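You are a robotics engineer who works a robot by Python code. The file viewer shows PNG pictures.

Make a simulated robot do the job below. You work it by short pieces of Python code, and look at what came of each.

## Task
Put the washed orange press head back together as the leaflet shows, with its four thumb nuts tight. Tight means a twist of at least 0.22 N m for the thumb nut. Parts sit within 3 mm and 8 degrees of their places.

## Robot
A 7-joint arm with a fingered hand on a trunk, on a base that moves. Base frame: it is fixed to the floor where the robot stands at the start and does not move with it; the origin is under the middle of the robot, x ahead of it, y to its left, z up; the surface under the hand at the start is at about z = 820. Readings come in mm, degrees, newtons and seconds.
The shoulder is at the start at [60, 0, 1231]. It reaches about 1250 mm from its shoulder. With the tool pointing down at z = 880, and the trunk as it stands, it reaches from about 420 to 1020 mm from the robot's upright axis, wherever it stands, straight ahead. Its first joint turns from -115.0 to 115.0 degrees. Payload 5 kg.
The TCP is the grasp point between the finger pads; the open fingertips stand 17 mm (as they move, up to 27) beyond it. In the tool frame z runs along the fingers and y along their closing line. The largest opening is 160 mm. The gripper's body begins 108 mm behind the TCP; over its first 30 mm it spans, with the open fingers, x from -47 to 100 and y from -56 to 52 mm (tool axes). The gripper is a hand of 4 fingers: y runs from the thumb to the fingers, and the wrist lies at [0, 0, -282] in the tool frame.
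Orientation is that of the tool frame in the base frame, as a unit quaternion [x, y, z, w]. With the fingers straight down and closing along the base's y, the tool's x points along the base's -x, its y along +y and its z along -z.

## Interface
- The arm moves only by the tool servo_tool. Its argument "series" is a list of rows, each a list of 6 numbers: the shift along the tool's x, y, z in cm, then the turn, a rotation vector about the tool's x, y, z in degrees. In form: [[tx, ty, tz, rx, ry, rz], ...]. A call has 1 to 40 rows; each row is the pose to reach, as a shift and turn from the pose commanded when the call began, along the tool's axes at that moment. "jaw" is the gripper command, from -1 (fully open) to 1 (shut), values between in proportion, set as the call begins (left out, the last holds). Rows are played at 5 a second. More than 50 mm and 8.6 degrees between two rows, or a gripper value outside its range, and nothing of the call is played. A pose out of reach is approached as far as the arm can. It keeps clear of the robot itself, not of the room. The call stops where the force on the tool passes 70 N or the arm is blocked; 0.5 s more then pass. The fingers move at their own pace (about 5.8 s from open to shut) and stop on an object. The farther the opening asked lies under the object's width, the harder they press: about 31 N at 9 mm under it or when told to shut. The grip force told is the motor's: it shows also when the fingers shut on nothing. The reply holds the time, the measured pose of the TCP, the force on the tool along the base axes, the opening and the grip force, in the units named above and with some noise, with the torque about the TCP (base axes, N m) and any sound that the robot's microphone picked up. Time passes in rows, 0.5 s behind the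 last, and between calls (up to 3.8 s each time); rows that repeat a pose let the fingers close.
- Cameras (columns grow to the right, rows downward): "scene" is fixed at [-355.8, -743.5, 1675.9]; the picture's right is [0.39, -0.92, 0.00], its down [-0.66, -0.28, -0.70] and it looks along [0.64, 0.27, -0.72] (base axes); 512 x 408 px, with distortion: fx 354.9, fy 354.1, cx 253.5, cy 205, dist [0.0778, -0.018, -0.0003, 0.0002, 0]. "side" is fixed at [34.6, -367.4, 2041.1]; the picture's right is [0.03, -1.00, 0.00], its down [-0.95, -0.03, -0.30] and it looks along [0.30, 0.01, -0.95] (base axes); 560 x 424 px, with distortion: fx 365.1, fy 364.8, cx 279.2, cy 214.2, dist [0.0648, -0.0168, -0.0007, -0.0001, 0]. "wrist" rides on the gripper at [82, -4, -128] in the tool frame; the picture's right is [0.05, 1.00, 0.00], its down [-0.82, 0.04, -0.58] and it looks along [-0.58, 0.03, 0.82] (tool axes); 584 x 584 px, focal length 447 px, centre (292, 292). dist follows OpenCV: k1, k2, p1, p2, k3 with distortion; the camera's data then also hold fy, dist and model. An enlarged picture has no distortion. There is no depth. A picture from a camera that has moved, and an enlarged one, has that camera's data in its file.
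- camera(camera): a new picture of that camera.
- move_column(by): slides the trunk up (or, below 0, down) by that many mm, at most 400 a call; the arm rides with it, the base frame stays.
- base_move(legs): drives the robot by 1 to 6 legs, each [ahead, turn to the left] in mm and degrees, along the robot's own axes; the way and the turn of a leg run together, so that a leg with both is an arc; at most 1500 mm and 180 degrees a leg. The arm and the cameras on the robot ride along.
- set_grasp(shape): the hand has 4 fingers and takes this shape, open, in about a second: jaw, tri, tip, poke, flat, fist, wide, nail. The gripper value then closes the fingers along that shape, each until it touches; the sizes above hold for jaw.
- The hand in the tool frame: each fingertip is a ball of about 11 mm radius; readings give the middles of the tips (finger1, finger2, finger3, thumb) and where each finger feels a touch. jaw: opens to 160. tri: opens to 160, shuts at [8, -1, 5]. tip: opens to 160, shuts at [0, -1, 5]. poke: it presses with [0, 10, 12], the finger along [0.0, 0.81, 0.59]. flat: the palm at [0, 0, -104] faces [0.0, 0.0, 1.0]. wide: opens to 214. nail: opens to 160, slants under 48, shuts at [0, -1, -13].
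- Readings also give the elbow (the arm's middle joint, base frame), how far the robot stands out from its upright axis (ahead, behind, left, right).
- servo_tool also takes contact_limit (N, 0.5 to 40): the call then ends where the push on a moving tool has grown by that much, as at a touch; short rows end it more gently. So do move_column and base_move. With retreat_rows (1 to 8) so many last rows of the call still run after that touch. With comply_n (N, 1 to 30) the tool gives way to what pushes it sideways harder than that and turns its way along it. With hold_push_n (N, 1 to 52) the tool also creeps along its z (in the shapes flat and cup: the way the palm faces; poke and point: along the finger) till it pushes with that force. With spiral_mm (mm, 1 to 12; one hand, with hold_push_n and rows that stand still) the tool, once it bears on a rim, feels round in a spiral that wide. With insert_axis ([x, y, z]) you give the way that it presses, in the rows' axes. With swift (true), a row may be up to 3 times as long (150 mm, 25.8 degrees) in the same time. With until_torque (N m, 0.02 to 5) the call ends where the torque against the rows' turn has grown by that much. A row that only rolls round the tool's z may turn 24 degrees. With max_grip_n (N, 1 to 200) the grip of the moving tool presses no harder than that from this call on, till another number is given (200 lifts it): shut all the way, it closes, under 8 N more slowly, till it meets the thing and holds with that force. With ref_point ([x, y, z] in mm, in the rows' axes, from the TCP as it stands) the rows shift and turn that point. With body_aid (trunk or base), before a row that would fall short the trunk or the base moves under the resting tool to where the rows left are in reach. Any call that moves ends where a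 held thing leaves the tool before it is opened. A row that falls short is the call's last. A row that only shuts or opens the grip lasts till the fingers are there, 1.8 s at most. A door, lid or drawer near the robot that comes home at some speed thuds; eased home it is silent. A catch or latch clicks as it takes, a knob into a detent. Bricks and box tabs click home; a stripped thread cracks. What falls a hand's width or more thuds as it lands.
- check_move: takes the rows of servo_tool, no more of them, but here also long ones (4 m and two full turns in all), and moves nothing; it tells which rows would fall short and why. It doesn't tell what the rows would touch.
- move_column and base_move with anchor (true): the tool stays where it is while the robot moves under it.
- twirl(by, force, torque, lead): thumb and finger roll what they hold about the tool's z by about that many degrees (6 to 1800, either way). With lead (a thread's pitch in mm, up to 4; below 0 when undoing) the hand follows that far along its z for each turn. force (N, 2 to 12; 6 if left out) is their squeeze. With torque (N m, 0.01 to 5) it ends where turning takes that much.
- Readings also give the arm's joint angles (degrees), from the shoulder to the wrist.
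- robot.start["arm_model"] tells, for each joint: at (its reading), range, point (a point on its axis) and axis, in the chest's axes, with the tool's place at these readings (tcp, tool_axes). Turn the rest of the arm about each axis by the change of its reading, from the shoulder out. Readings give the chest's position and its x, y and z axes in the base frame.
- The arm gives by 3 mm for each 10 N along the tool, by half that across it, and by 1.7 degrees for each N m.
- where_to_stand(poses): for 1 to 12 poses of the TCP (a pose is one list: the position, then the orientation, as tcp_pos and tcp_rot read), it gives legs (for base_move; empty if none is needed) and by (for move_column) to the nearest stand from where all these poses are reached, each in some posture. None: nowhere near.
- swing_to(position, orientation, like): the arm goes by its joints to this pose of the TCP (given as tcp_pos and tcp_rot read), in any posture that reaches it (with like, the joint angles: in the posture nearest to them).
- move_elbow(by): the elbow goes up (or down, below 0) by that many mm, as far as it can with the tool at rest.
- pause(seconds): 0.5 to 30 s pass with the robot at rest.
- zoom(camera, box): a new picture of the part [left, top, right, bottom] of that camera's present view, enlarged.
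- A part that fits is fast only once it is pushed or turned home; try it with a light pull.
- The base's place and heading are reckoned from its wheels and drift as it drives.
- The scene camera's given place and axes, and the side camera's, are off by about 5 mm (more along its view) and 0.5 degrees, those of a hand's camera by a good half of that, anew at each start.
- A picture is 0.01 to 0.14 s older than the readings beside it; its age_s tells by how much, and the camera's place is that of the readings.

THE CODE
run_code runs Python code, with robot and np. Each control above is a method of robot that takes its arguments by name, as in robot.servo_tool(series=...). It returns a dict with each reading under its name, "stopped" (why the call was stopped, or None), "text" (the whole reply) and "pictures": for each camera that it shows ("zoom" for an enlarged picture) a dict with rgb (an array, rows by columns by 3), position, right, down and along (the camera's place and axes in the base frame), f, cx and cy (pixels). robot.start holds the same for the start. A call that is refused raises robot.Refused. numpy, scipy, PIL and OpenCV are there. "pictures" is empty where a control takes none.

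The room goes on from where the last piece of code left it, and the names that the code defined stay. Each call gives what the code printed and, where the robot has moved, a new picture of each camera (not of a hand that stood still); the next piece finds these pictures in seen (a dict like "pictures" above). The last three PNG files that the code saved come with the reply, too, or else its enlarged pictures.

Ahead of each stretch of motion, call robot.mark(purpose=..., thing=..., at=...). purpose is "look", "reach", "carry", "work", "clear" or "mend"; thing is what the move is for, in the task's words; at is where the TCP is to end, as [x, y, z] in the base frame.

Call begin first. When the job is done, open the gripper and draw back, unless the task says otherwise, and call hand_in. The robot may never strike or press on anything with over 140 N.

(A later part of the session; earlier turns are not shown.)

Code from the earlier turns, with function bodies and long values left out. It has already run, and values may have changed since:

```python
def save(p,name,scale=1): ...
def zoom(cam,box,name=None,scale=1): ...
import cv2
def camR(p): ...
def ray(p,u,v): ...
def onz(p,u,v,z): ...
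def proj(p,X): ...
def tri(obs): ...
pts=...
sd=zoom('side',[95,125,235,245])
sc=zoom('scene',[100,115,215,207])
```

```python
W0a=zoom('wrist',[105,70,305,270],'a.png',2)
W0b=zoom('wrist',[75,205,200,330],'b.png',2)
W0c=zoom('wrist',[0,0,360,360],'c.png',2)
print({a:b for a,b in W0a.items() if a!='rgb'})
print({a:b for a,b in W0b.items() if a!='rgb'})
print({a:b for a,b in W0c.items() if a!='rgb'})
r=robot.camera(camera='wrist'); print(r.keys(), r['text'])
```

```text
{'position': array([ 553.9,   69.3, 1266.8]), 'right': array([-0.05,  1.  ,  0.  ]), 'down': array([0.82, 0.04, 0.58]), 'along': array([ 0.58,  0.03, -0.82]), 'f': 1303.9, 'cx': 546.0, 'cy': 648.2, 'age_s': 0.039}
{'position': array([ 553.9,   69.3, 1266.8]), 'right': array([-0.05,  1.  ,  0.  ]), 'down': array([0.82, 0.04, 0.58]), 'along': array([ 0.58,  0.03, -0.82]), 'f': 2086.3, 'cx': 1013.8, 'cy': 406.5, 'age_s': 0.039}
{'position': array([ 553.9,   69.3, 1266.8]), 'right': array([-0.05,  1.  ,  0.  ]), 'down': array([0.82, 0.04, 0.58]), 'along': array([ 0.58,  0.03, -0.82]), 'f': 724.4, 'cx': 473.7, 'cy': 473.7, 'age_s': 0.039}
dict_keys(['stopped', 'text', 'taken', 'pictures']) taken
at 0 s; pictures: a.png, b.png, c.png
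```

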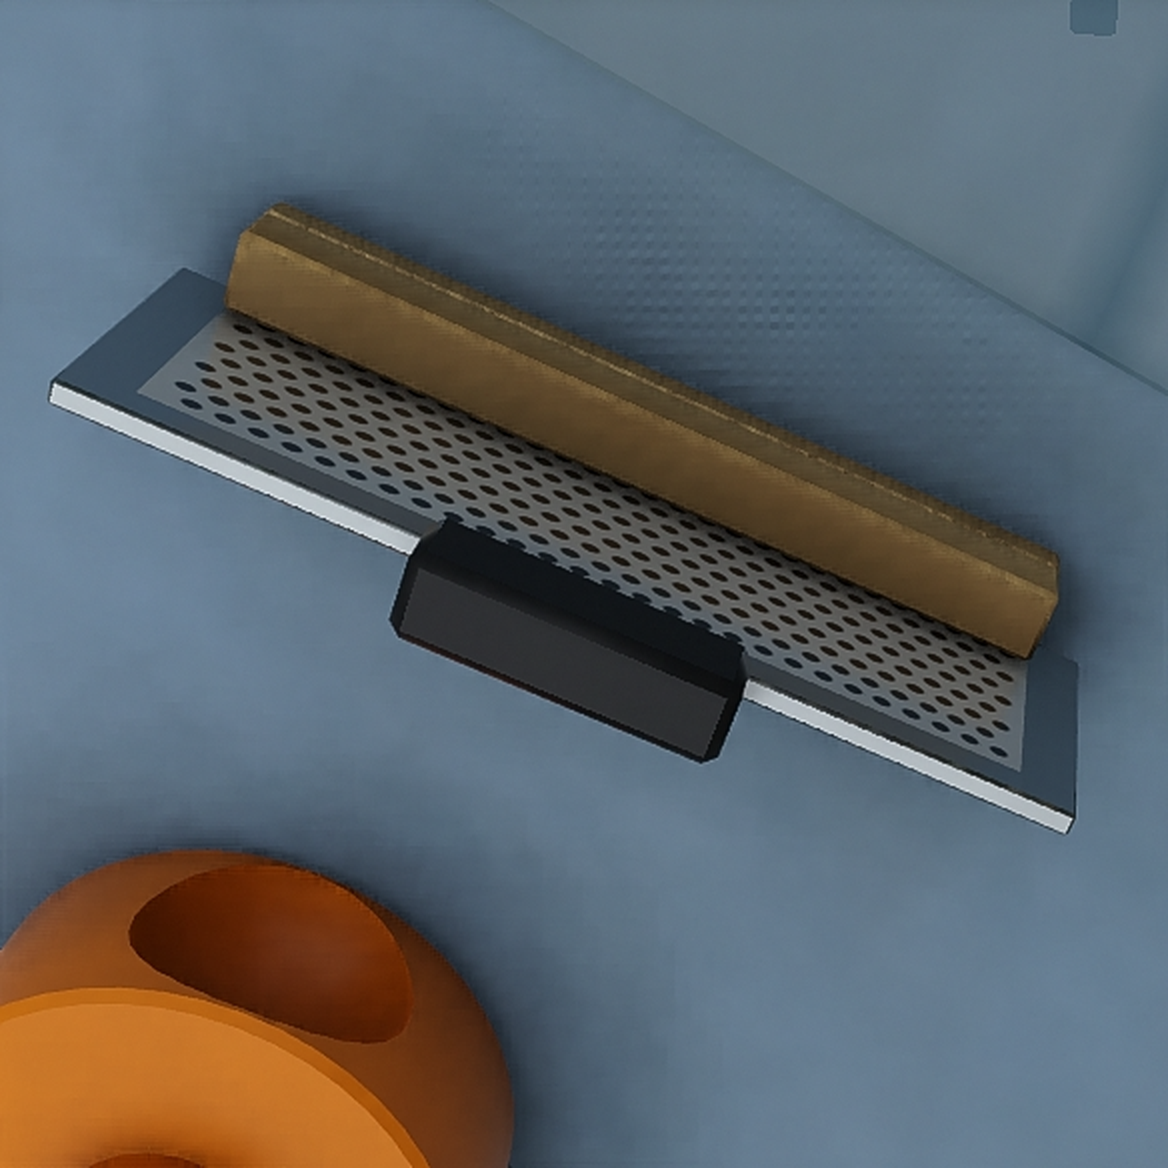

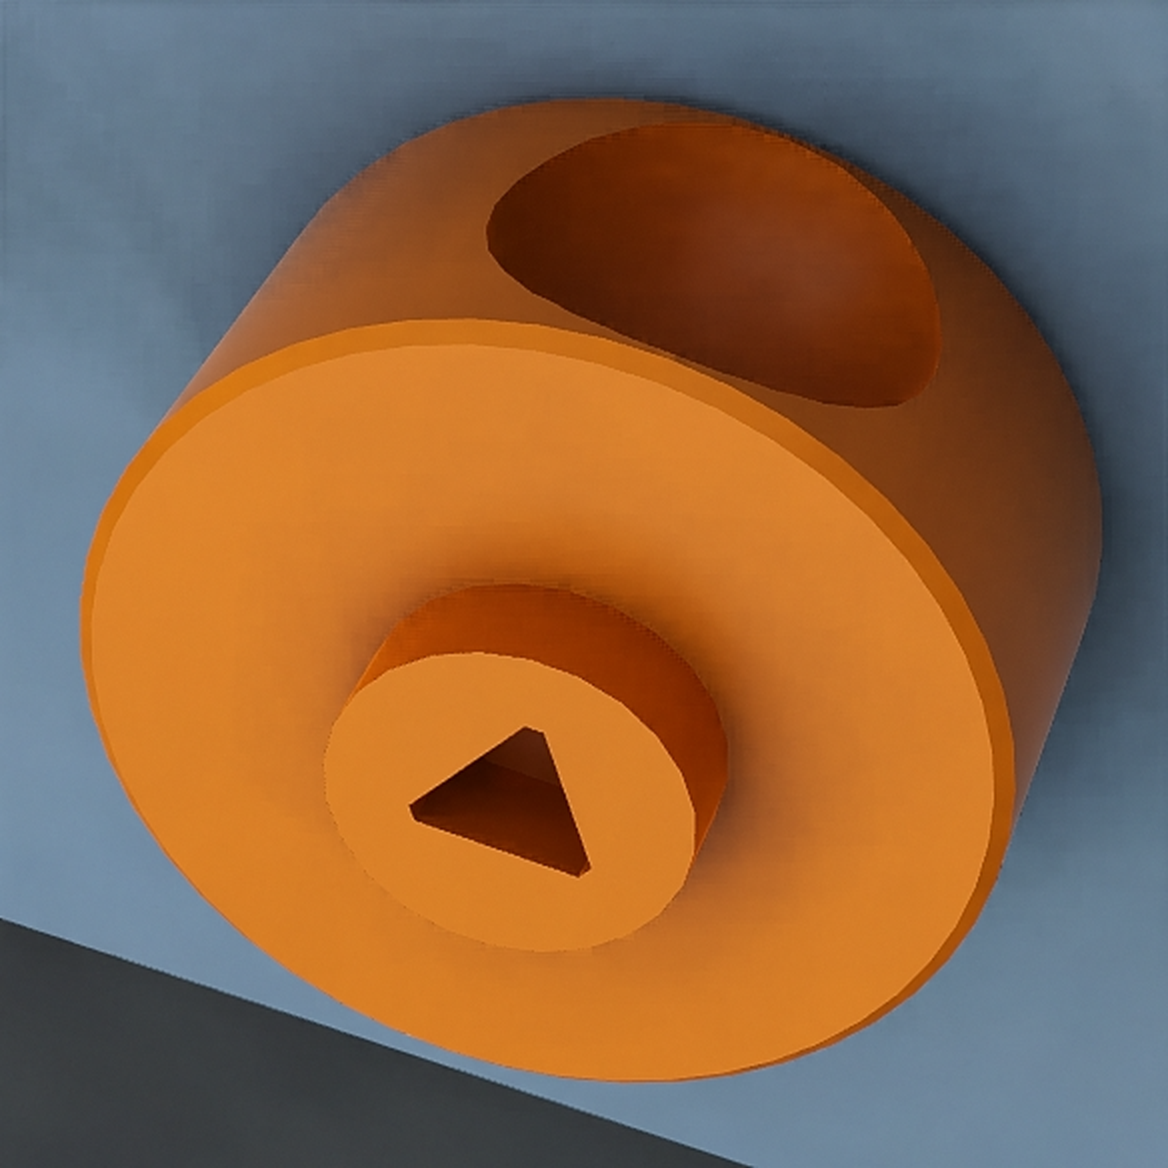

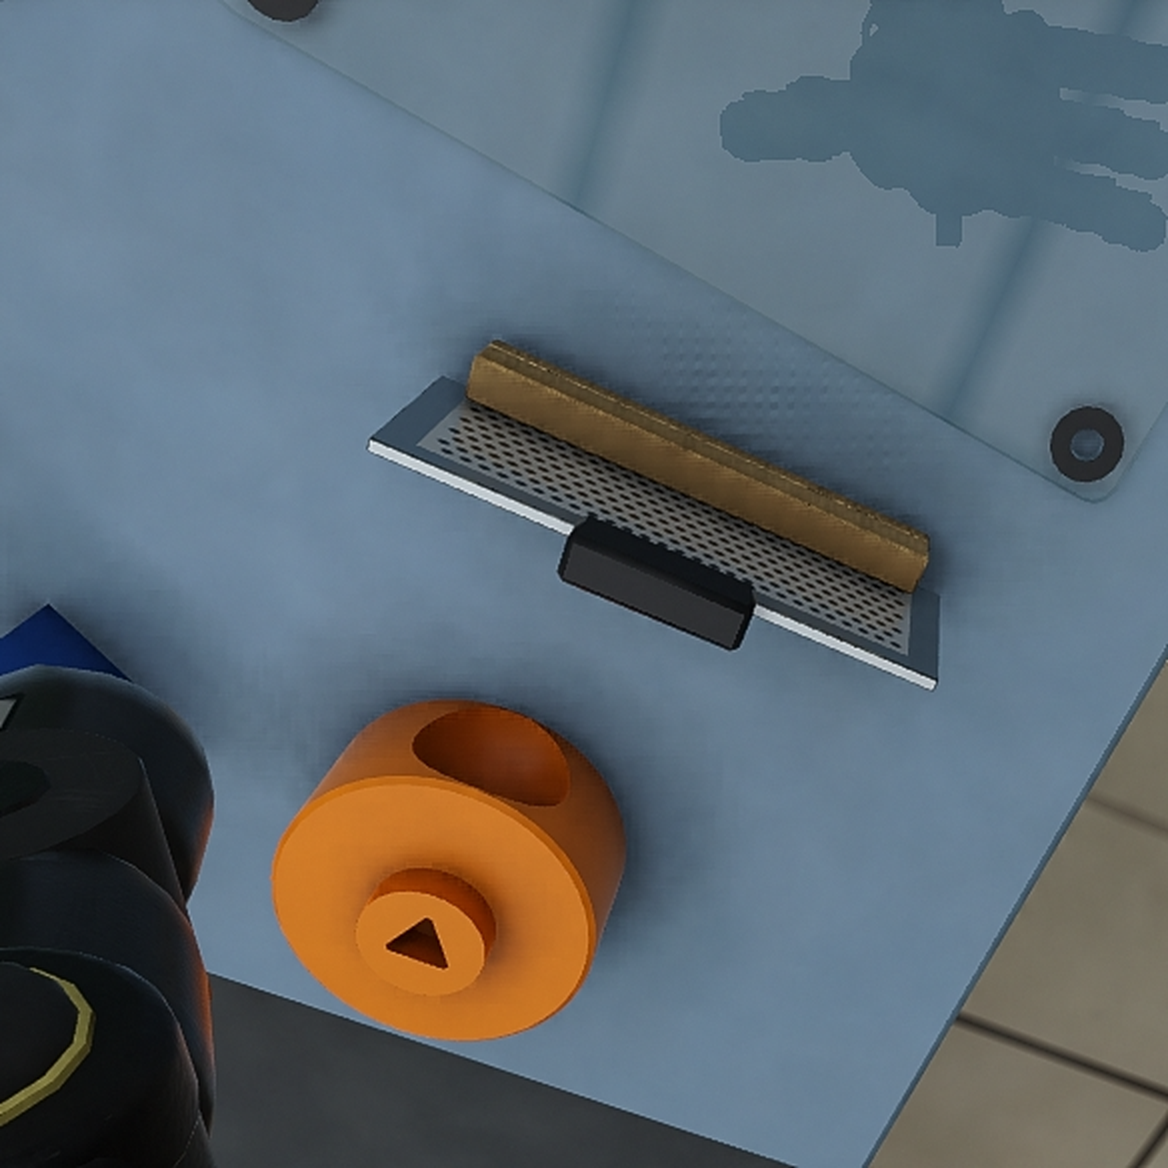

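```python
import time, pickle
SIZE={'scene':(512,408),'side':(560,424),'wrist':(584,584)}
F0={'scene':354.9,'side':365.1,'wrist':446.6}
def mosaic(cam,box,mag=6.0):
    W,H=SIZE[cam]; tw,th=W/mag,H/mag
    l,t,r_,b=box
    nx=max(1,int(np.ceil((r_-l-tw)/(tw*0.92)))+1); ny=max(1,int(np.ceil((b-t-th)/(th*0.92)))+1)
    xs=np.linspace(l,r_-tw,nx) if nx>1 else [np.clip((l+r_-tw)/2,0,W-tw)]
    ys=np.linspace(t,b-th,ny) if ny>1 else [np.clip((t+b-th)/2,0,H-th)]
    tiles=[zoom(cam,[x,y,x+tw,y+th]) for y in ys for x in xs]
    if len(tiles)==1:
        o=dict(tiles[0]); o['cam']=cam; return o
    f=F0[cam]*mag
    x0=min(-p['cx']/p['f'] for p in tiles); x1=max((p['rgb'].shape[1]-p['cx'])/p['f'] for p in tiles)
    y0=min(-p['cy']/p['f'] for p in tiles); y1=max((p['rgb'].shape[0]-p['cy'])/p['f'] for p in tiles)
    cx,cy=-x0*f,-y0*f; w,h=int((x1-x0)*f),int((y1-y0)*f)
    acc=np.zeros((h,w,3),np.float32); ws=np.zeros((h,w),np.float32)
    for p in tiles:
        s=f/p['f']; A=np.array([[s,0,cx+s*(0.5-p['cx'])-0.5],[0,s,cy+s*(0.5-p['cy'])-0.5]])
        hh,ww=p['rgb'].shape[:2]
        m=np.minimum.outer(np.minimum(np.arange(hh),np.arange(hh)[::-1]),np.minimum(np.arange(ww),np.arange(ww)[::-1])).clip(0,30).astype(np.float32)**2
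        m=cv2.warpAffine(m,A,(w,h)); im=cv2.warpAffine(p['rgb'].astype(np.float32),A,(w,h),flags=cv2.INTER_CUBIC,borderMode=cv2.BORDER_REPLICATE)
        acc+=im*m[...,None]; ws+=m
    o={k:tiles[0][k] for k in ('position','right','down','along')}
    o.update(f=f,cx=cx,cy=cy,cam=cam,rgb=(acc/np.maximum(ws,1e-6)[...,None]).clip(0,255).astype(np.uint8))
    return o
t=time.time()
V={}
V['sd0']=mosaic('side',[70,40,480,370]); print(time.time()-t)
V['sc0']=mosaic('scene',[100,40,465,405]); print(time.time()-t)
V['w0']=mosaic('wrist',[0,0,380,380],3); print(time.time()-t)
save(V['sd0'],'a.png',0.5);save(V['sc0'],'b.png',0.5)
print([v['rgb'].shape for v in V.values()])
```

```text
21.606459856033325
46.36378288269043
53.32216167449951
[(1959, 2434, 3), (2163, 2159, 3), (1140, 1140, 3)]
at 0 s; pictures: a.png, b.png
```

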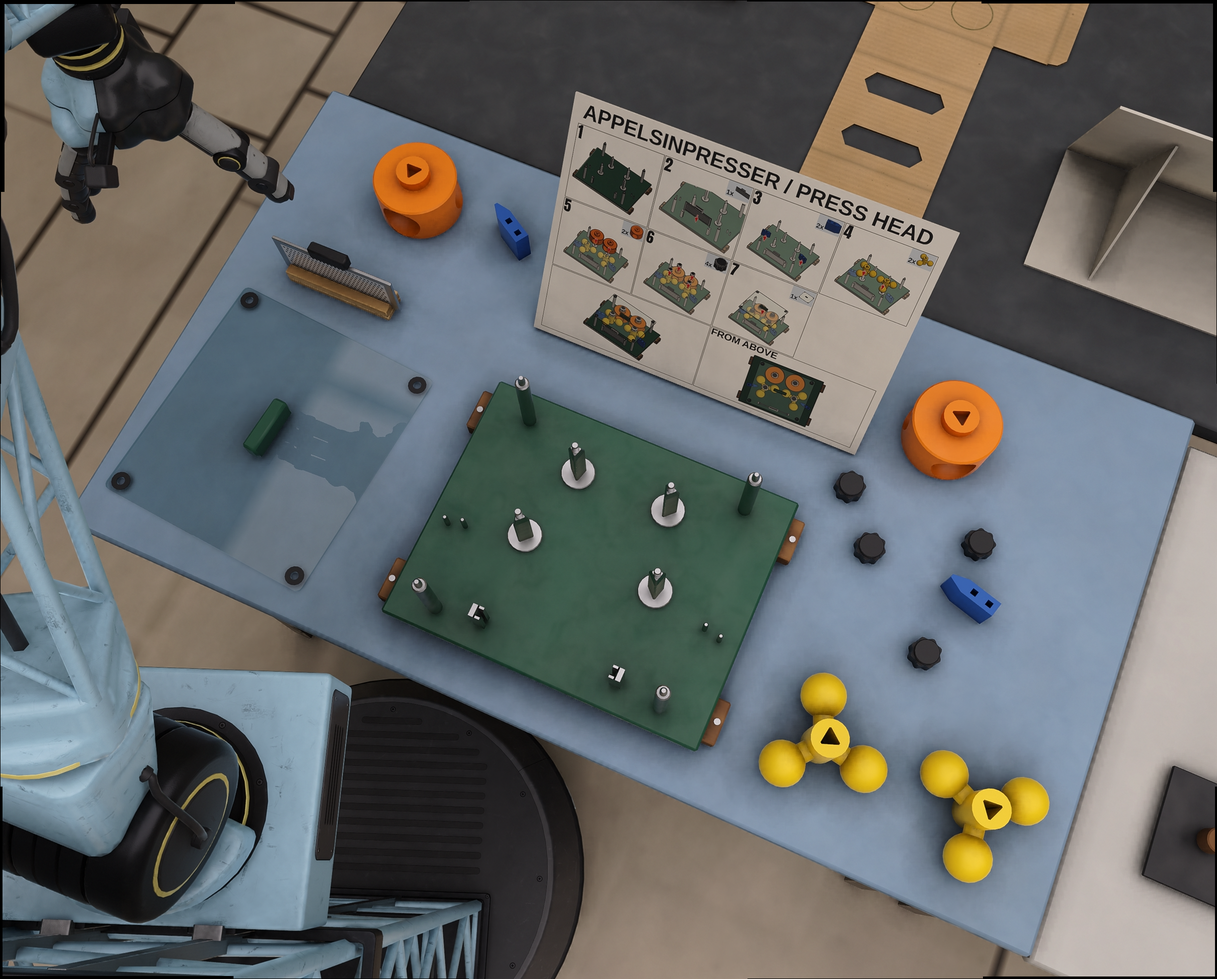

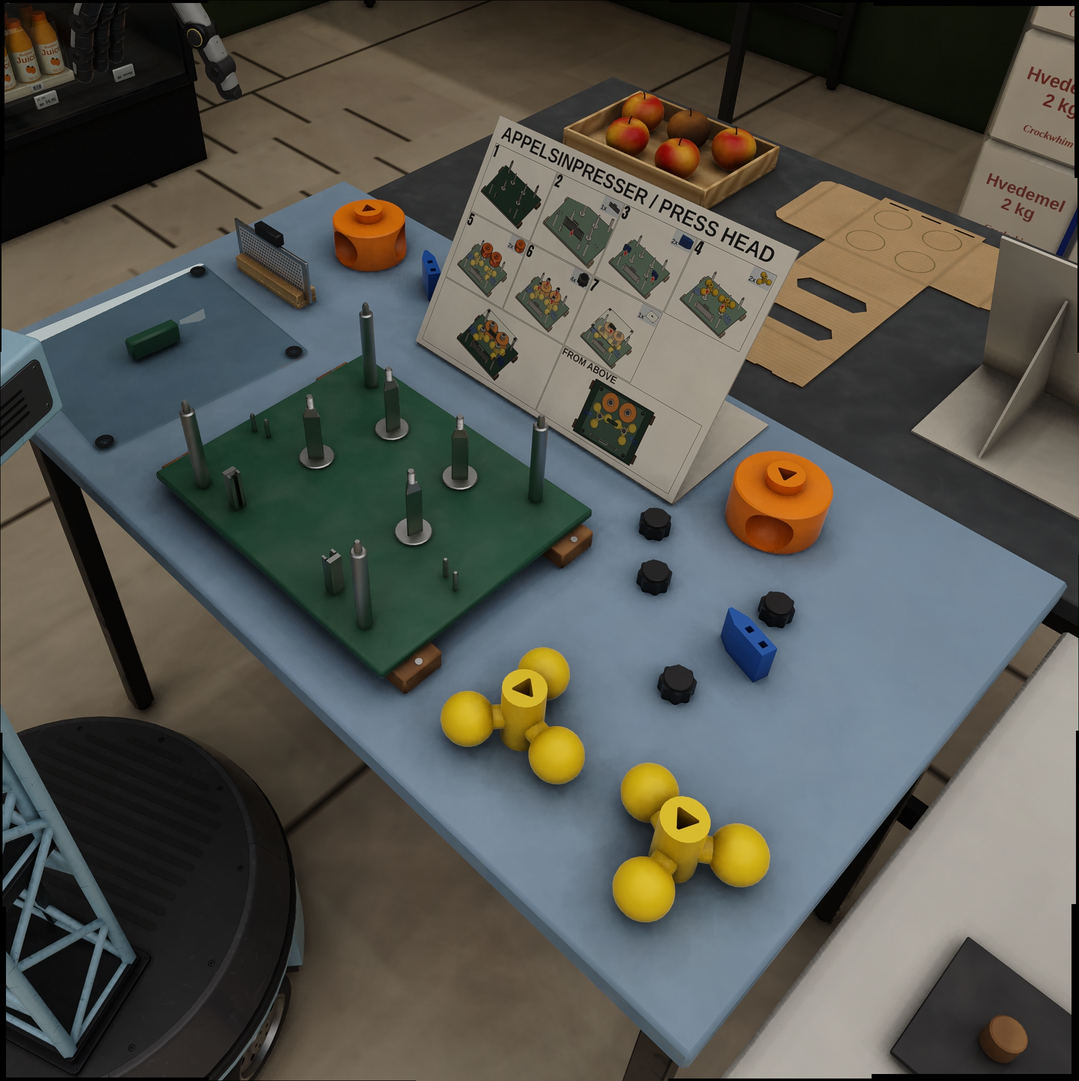

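```python
from PIL import ImageDraw
def crop(v,c,half,out=500,gamma=1.0):
    s=out/(2*half)
    A=np.array([[s,0,s*(0.5-(c[0]-half))-0.5],[0,s,s*(0.5-(c[1]-half))-0.5]])
    im=cv2.warpAffine(v['rgb'],A,(out,out),flags=cv2.INTER_CUBIC)
    if gamma!=1: im=(255*(im/255.)**gamma).astype(np.uint8)
    o=dict(v); o.update(rgb=im,f=v['f']*s,cx=(v['cx']-(c[0]-half))*s,cy=(v['cy']-(c[1]-half))*s); return o
def crop3(v,X,mm,out=500,gamma=1.0):
    d=(np.asarray(X)-v['position'])@camR(v)[:,2]
    return crop(v,proj(v,X),mm*v['f']/d,out,gamma)
def sheet(ims,n,name):
    ims=[i['rgb'] if isinstance(i,dict) else i for i in ims]
    while len(ims)%n: ims.append(np.zeros_like(ims[0]))
    save(np.vstack([np.hstack(ims[i:i+n]) for i in range(0,len(ims),n)]),name)
S=[[469,-305,875],[425,-411,875],[390,-247,875],[327,-399,875]]
sheet([crop3(V[k],X,45,400,0.7) for k in('sd0','sc0') for X in S],4,'a.png')
S=[[401,-168,840],[280,-463,845],[290,-203,855],[230,-355,855]]
sheet([crop3(V[k],X,35,400,0.7) for k in('sd0','sc0') for X in S],4,'b.png')
```

```text
at 0 s; pictures: a.png, b.png
```

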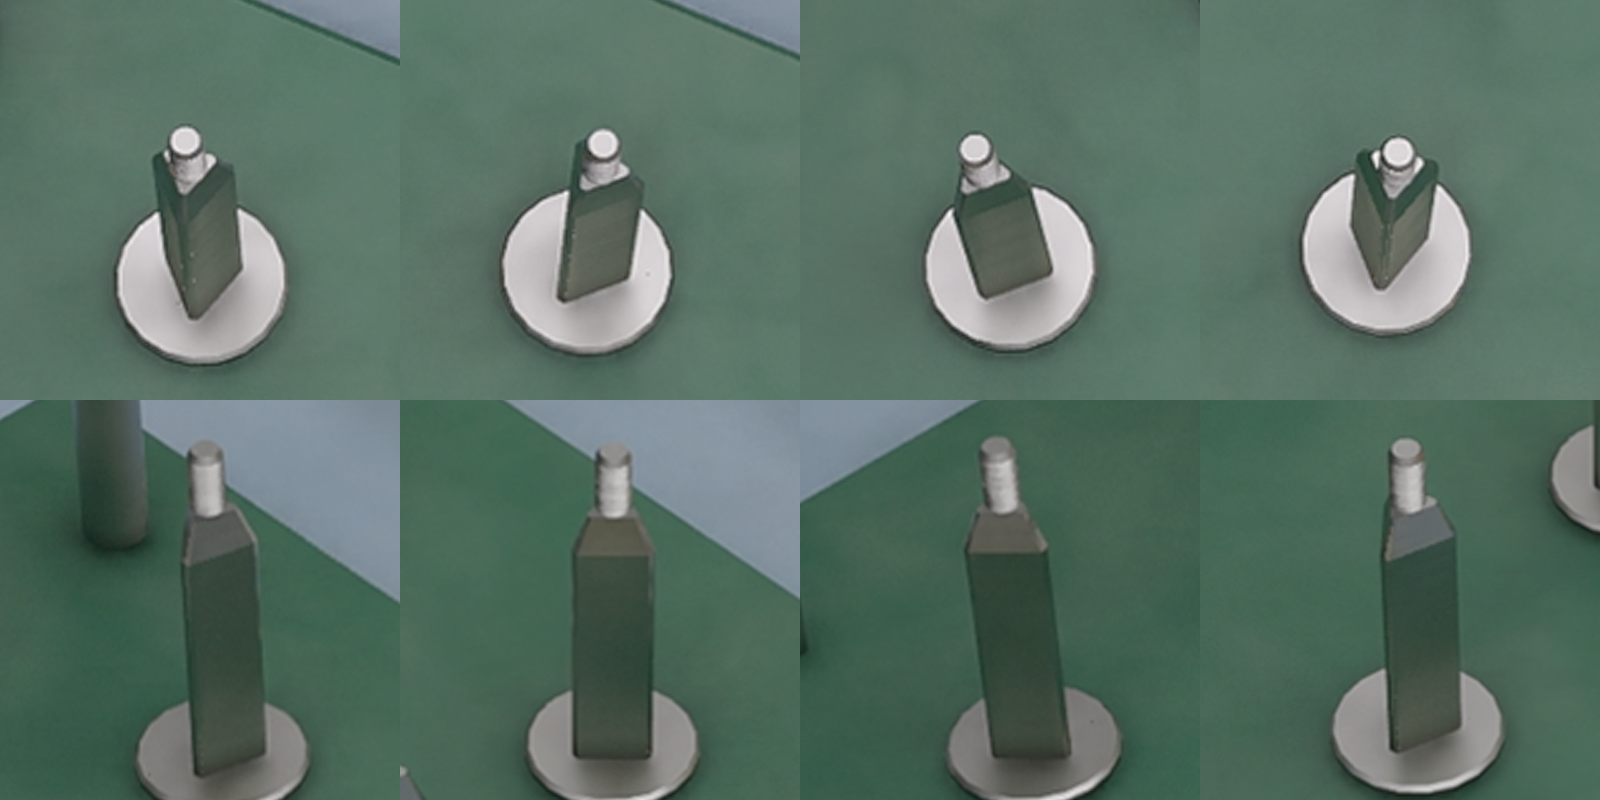

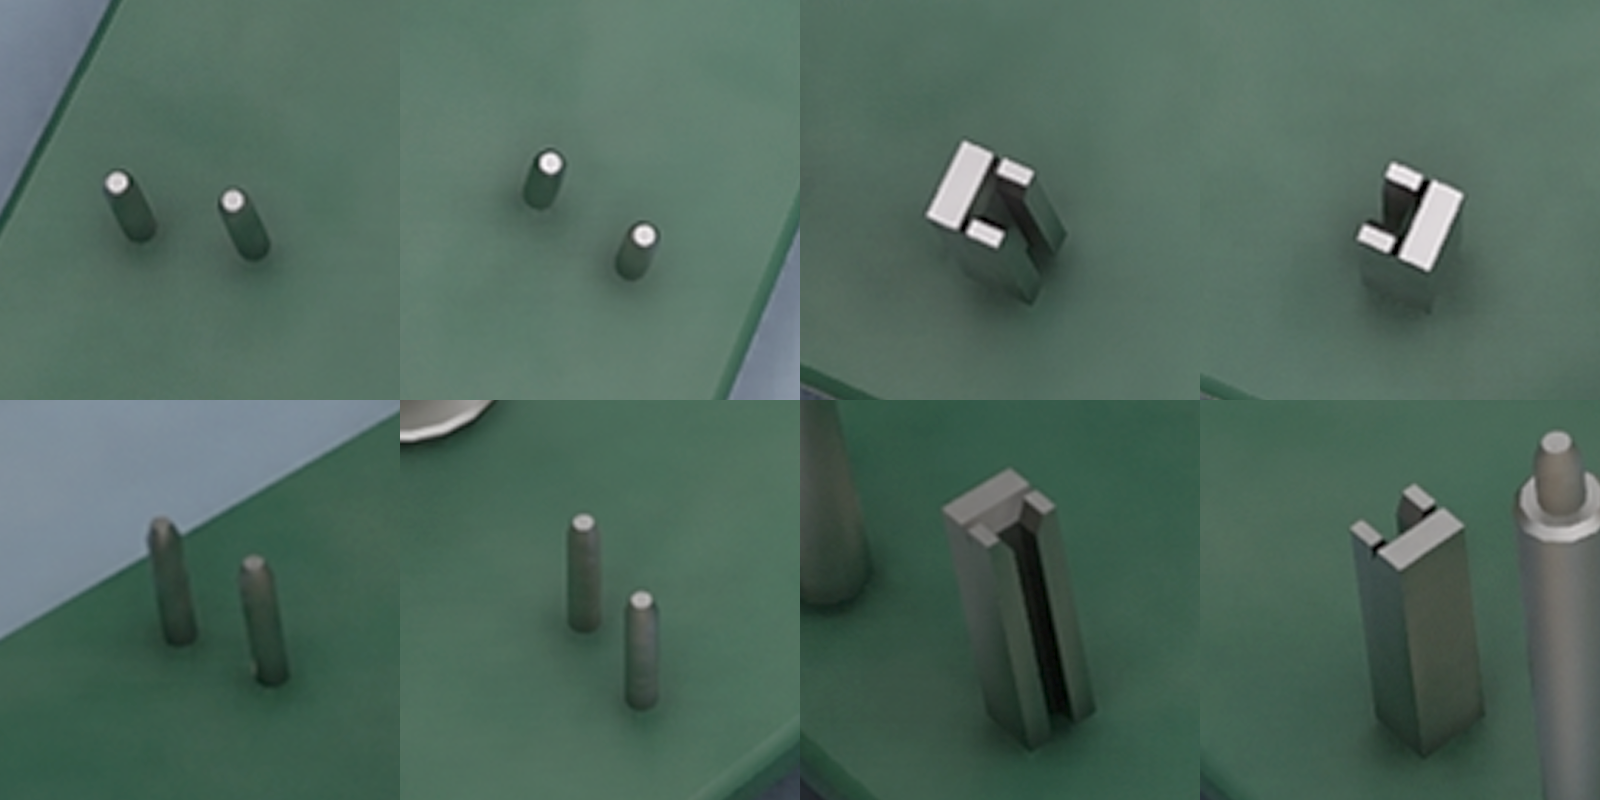

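```python
for k in V: V[k]['name']=k
SH={}
def mk(key,items,n,name,out=400,gamma=0.7):
    cs=[crop3(V[k],X,mm,out,gamma) for k,X,mm in items]; SH[key]=(cs,n,out); 
    if name: sheet(cs,n,name)
OBS=[]
def click(key,pt,x,y,sig=1.5):
    cs,n,out=SH[key]; c=cs[int(y//out)*n+int(x//out)]
    OBS.append((c['name'],pt,(x%out-c['cx'])/c['f'],(y%out-c['cy'])/c['f'],sig/c['f']))
S=[[469,-305,875],[425,-411,875],[390,-247,875],[327,-399,875]]
mk('sh',[(k,X,45) for k in('sd0','sc0') for X in S],4,None)
S=[[401,-168,840],[280,-463,845],[290,-203,855],[230,-355,855]]
mk('pin',[(k,X,35) for k in('sd0','sc0') for X in S],4,None)
S=[[533,-245,940],[429,-500,940],[302,-152,942],[198,-407,944]]
mk('post',[(k,X,25) for k in('sd0','sc0') for X in S],4,'a.png')
S=[[165,-586,868],[97,-751,869],[539,-750,861],[859,-81,852]]
mk('hub',[(k,X,30) for k in('sd0','sc0') for X in S],4,'b.png')
S=[[707,127,784],[593,-98,788],[343,23,793],[455,250,790]]
mk('gr',[(k,X,30) for k in('sd0','sc0') for X in S][:-1]+[('w0',S[0],30)],4,'c.png')
```

```text
at 0 s; pictures: a.png, b.png, c.png
```

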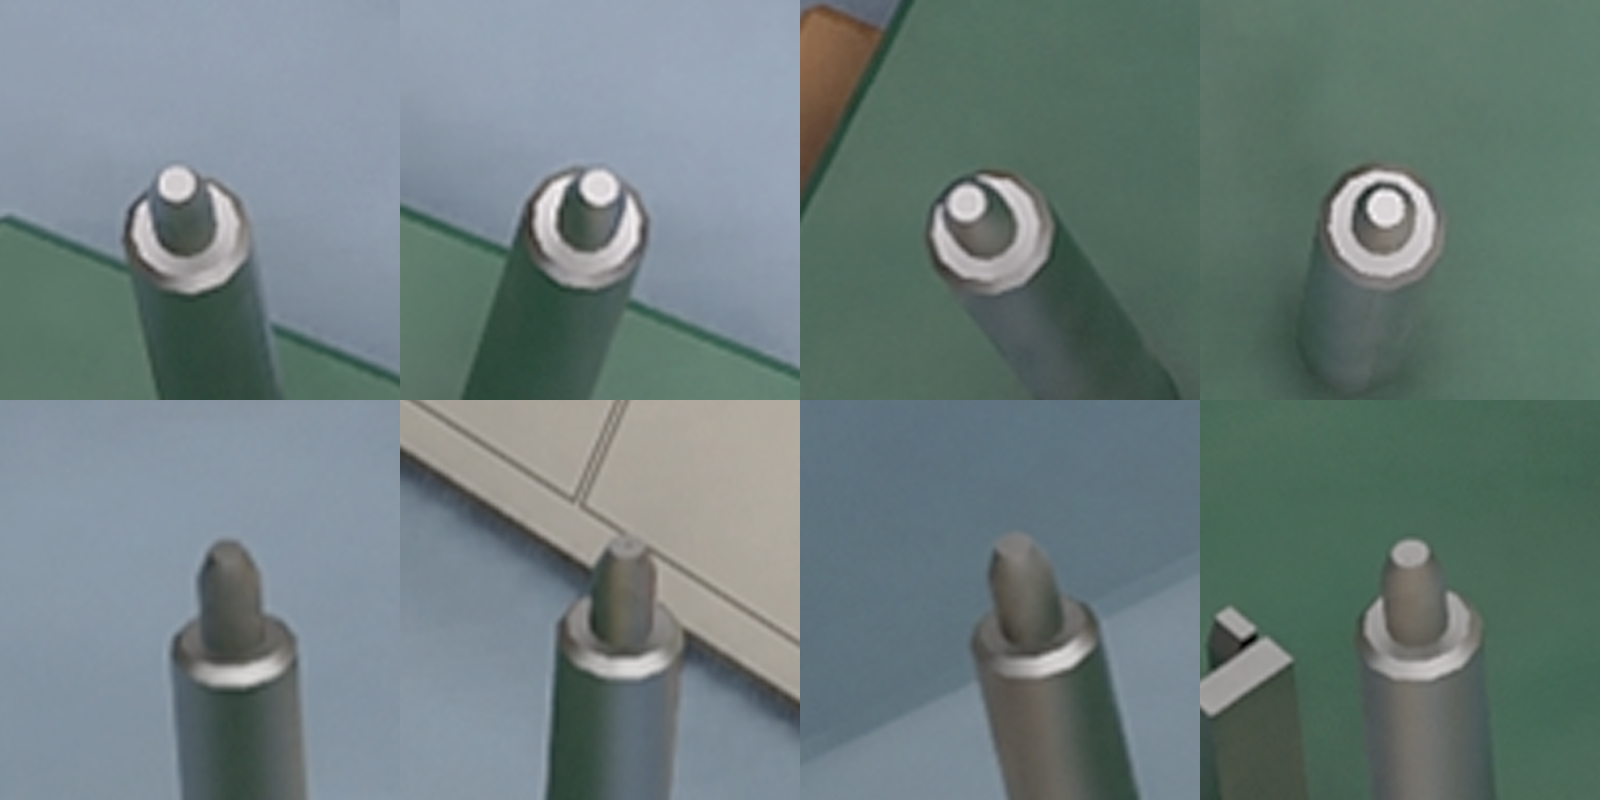

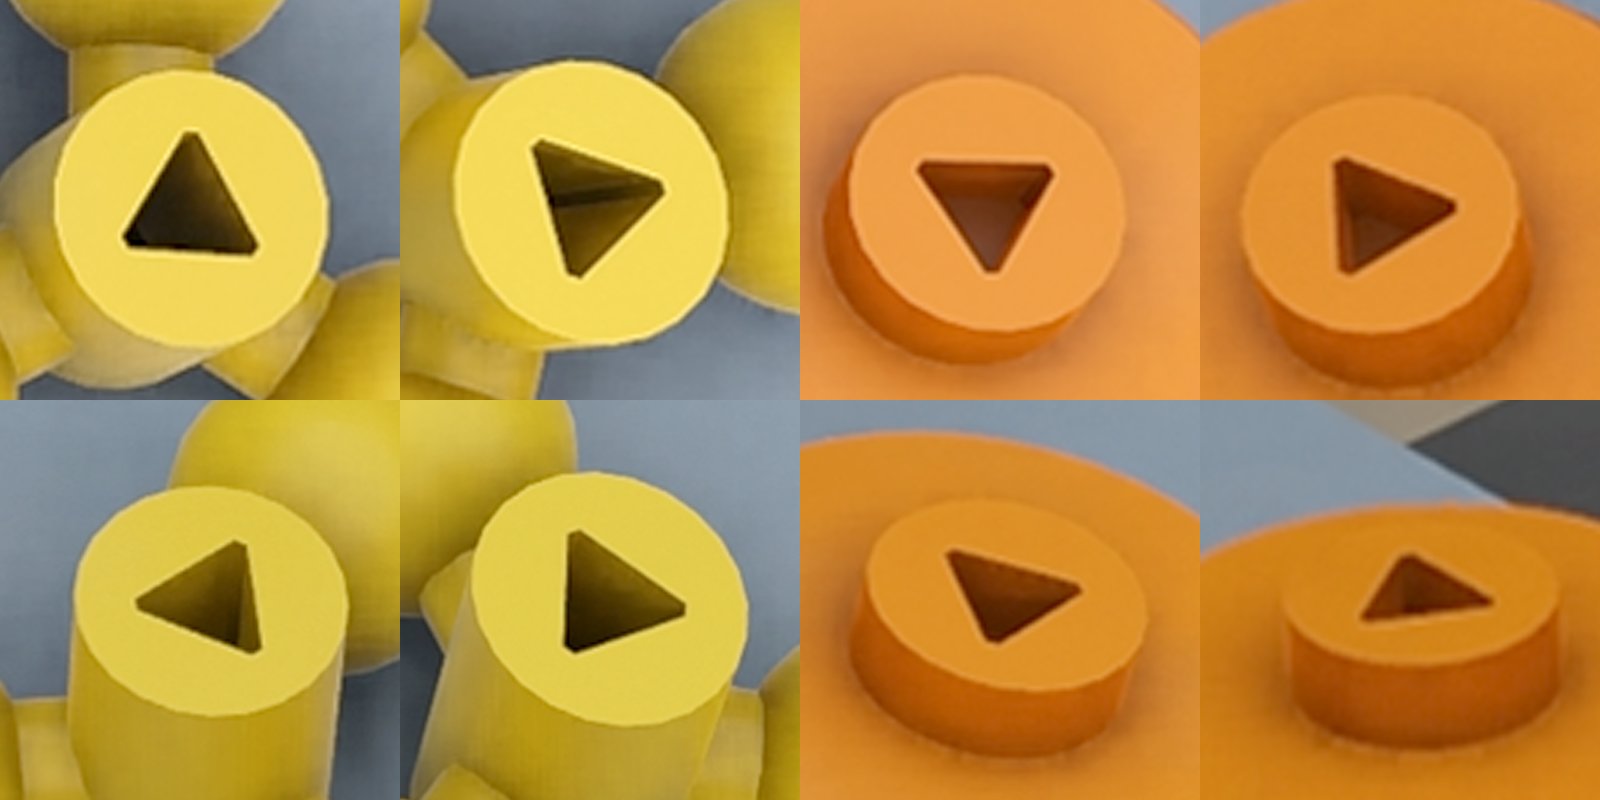

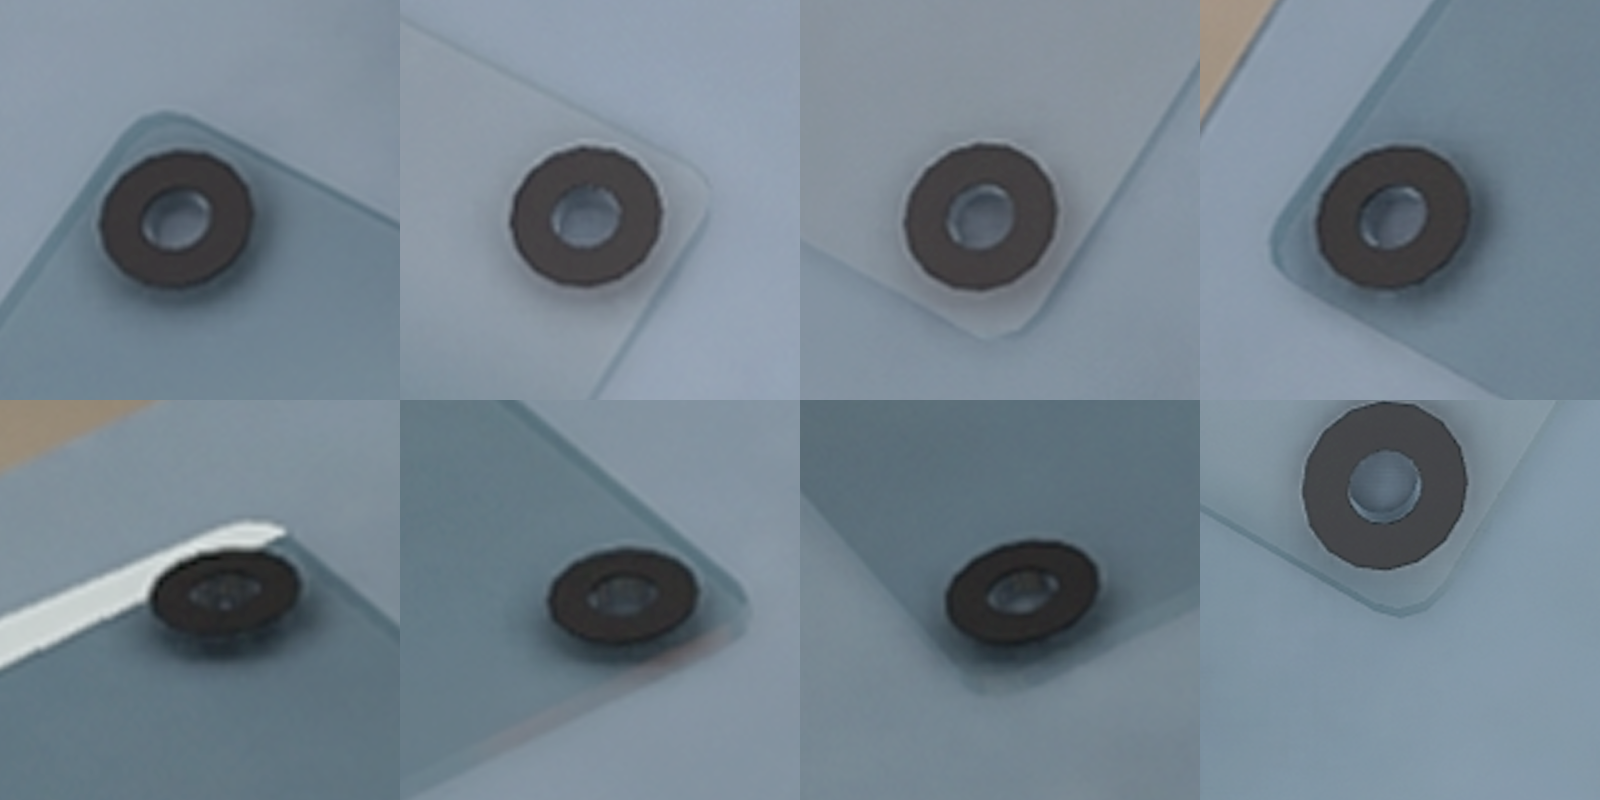

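```python
S=[[758,82,853],[727,7,865],[696,-68,855]]
mk('sv',[(k,X,40) for k in('sd0','sc0','w0') for X in S],3,'a.png')
S=[[802,-205,810],[332,-758,820]]
mk('bl',[(k,X,50) for k in('sd0','sc0') for X in S],2,'b.png',600)
S=[[471,-630,803],[395,-651,803],[403,-779,803],[271,-708,805]]
mk('nut',[(k,X,28) for k in('sd0','sc0') for X in S],4,'c.png',400,0.5)
```

```text
at 0 s; pictures: a.png, b.png, c.png
```

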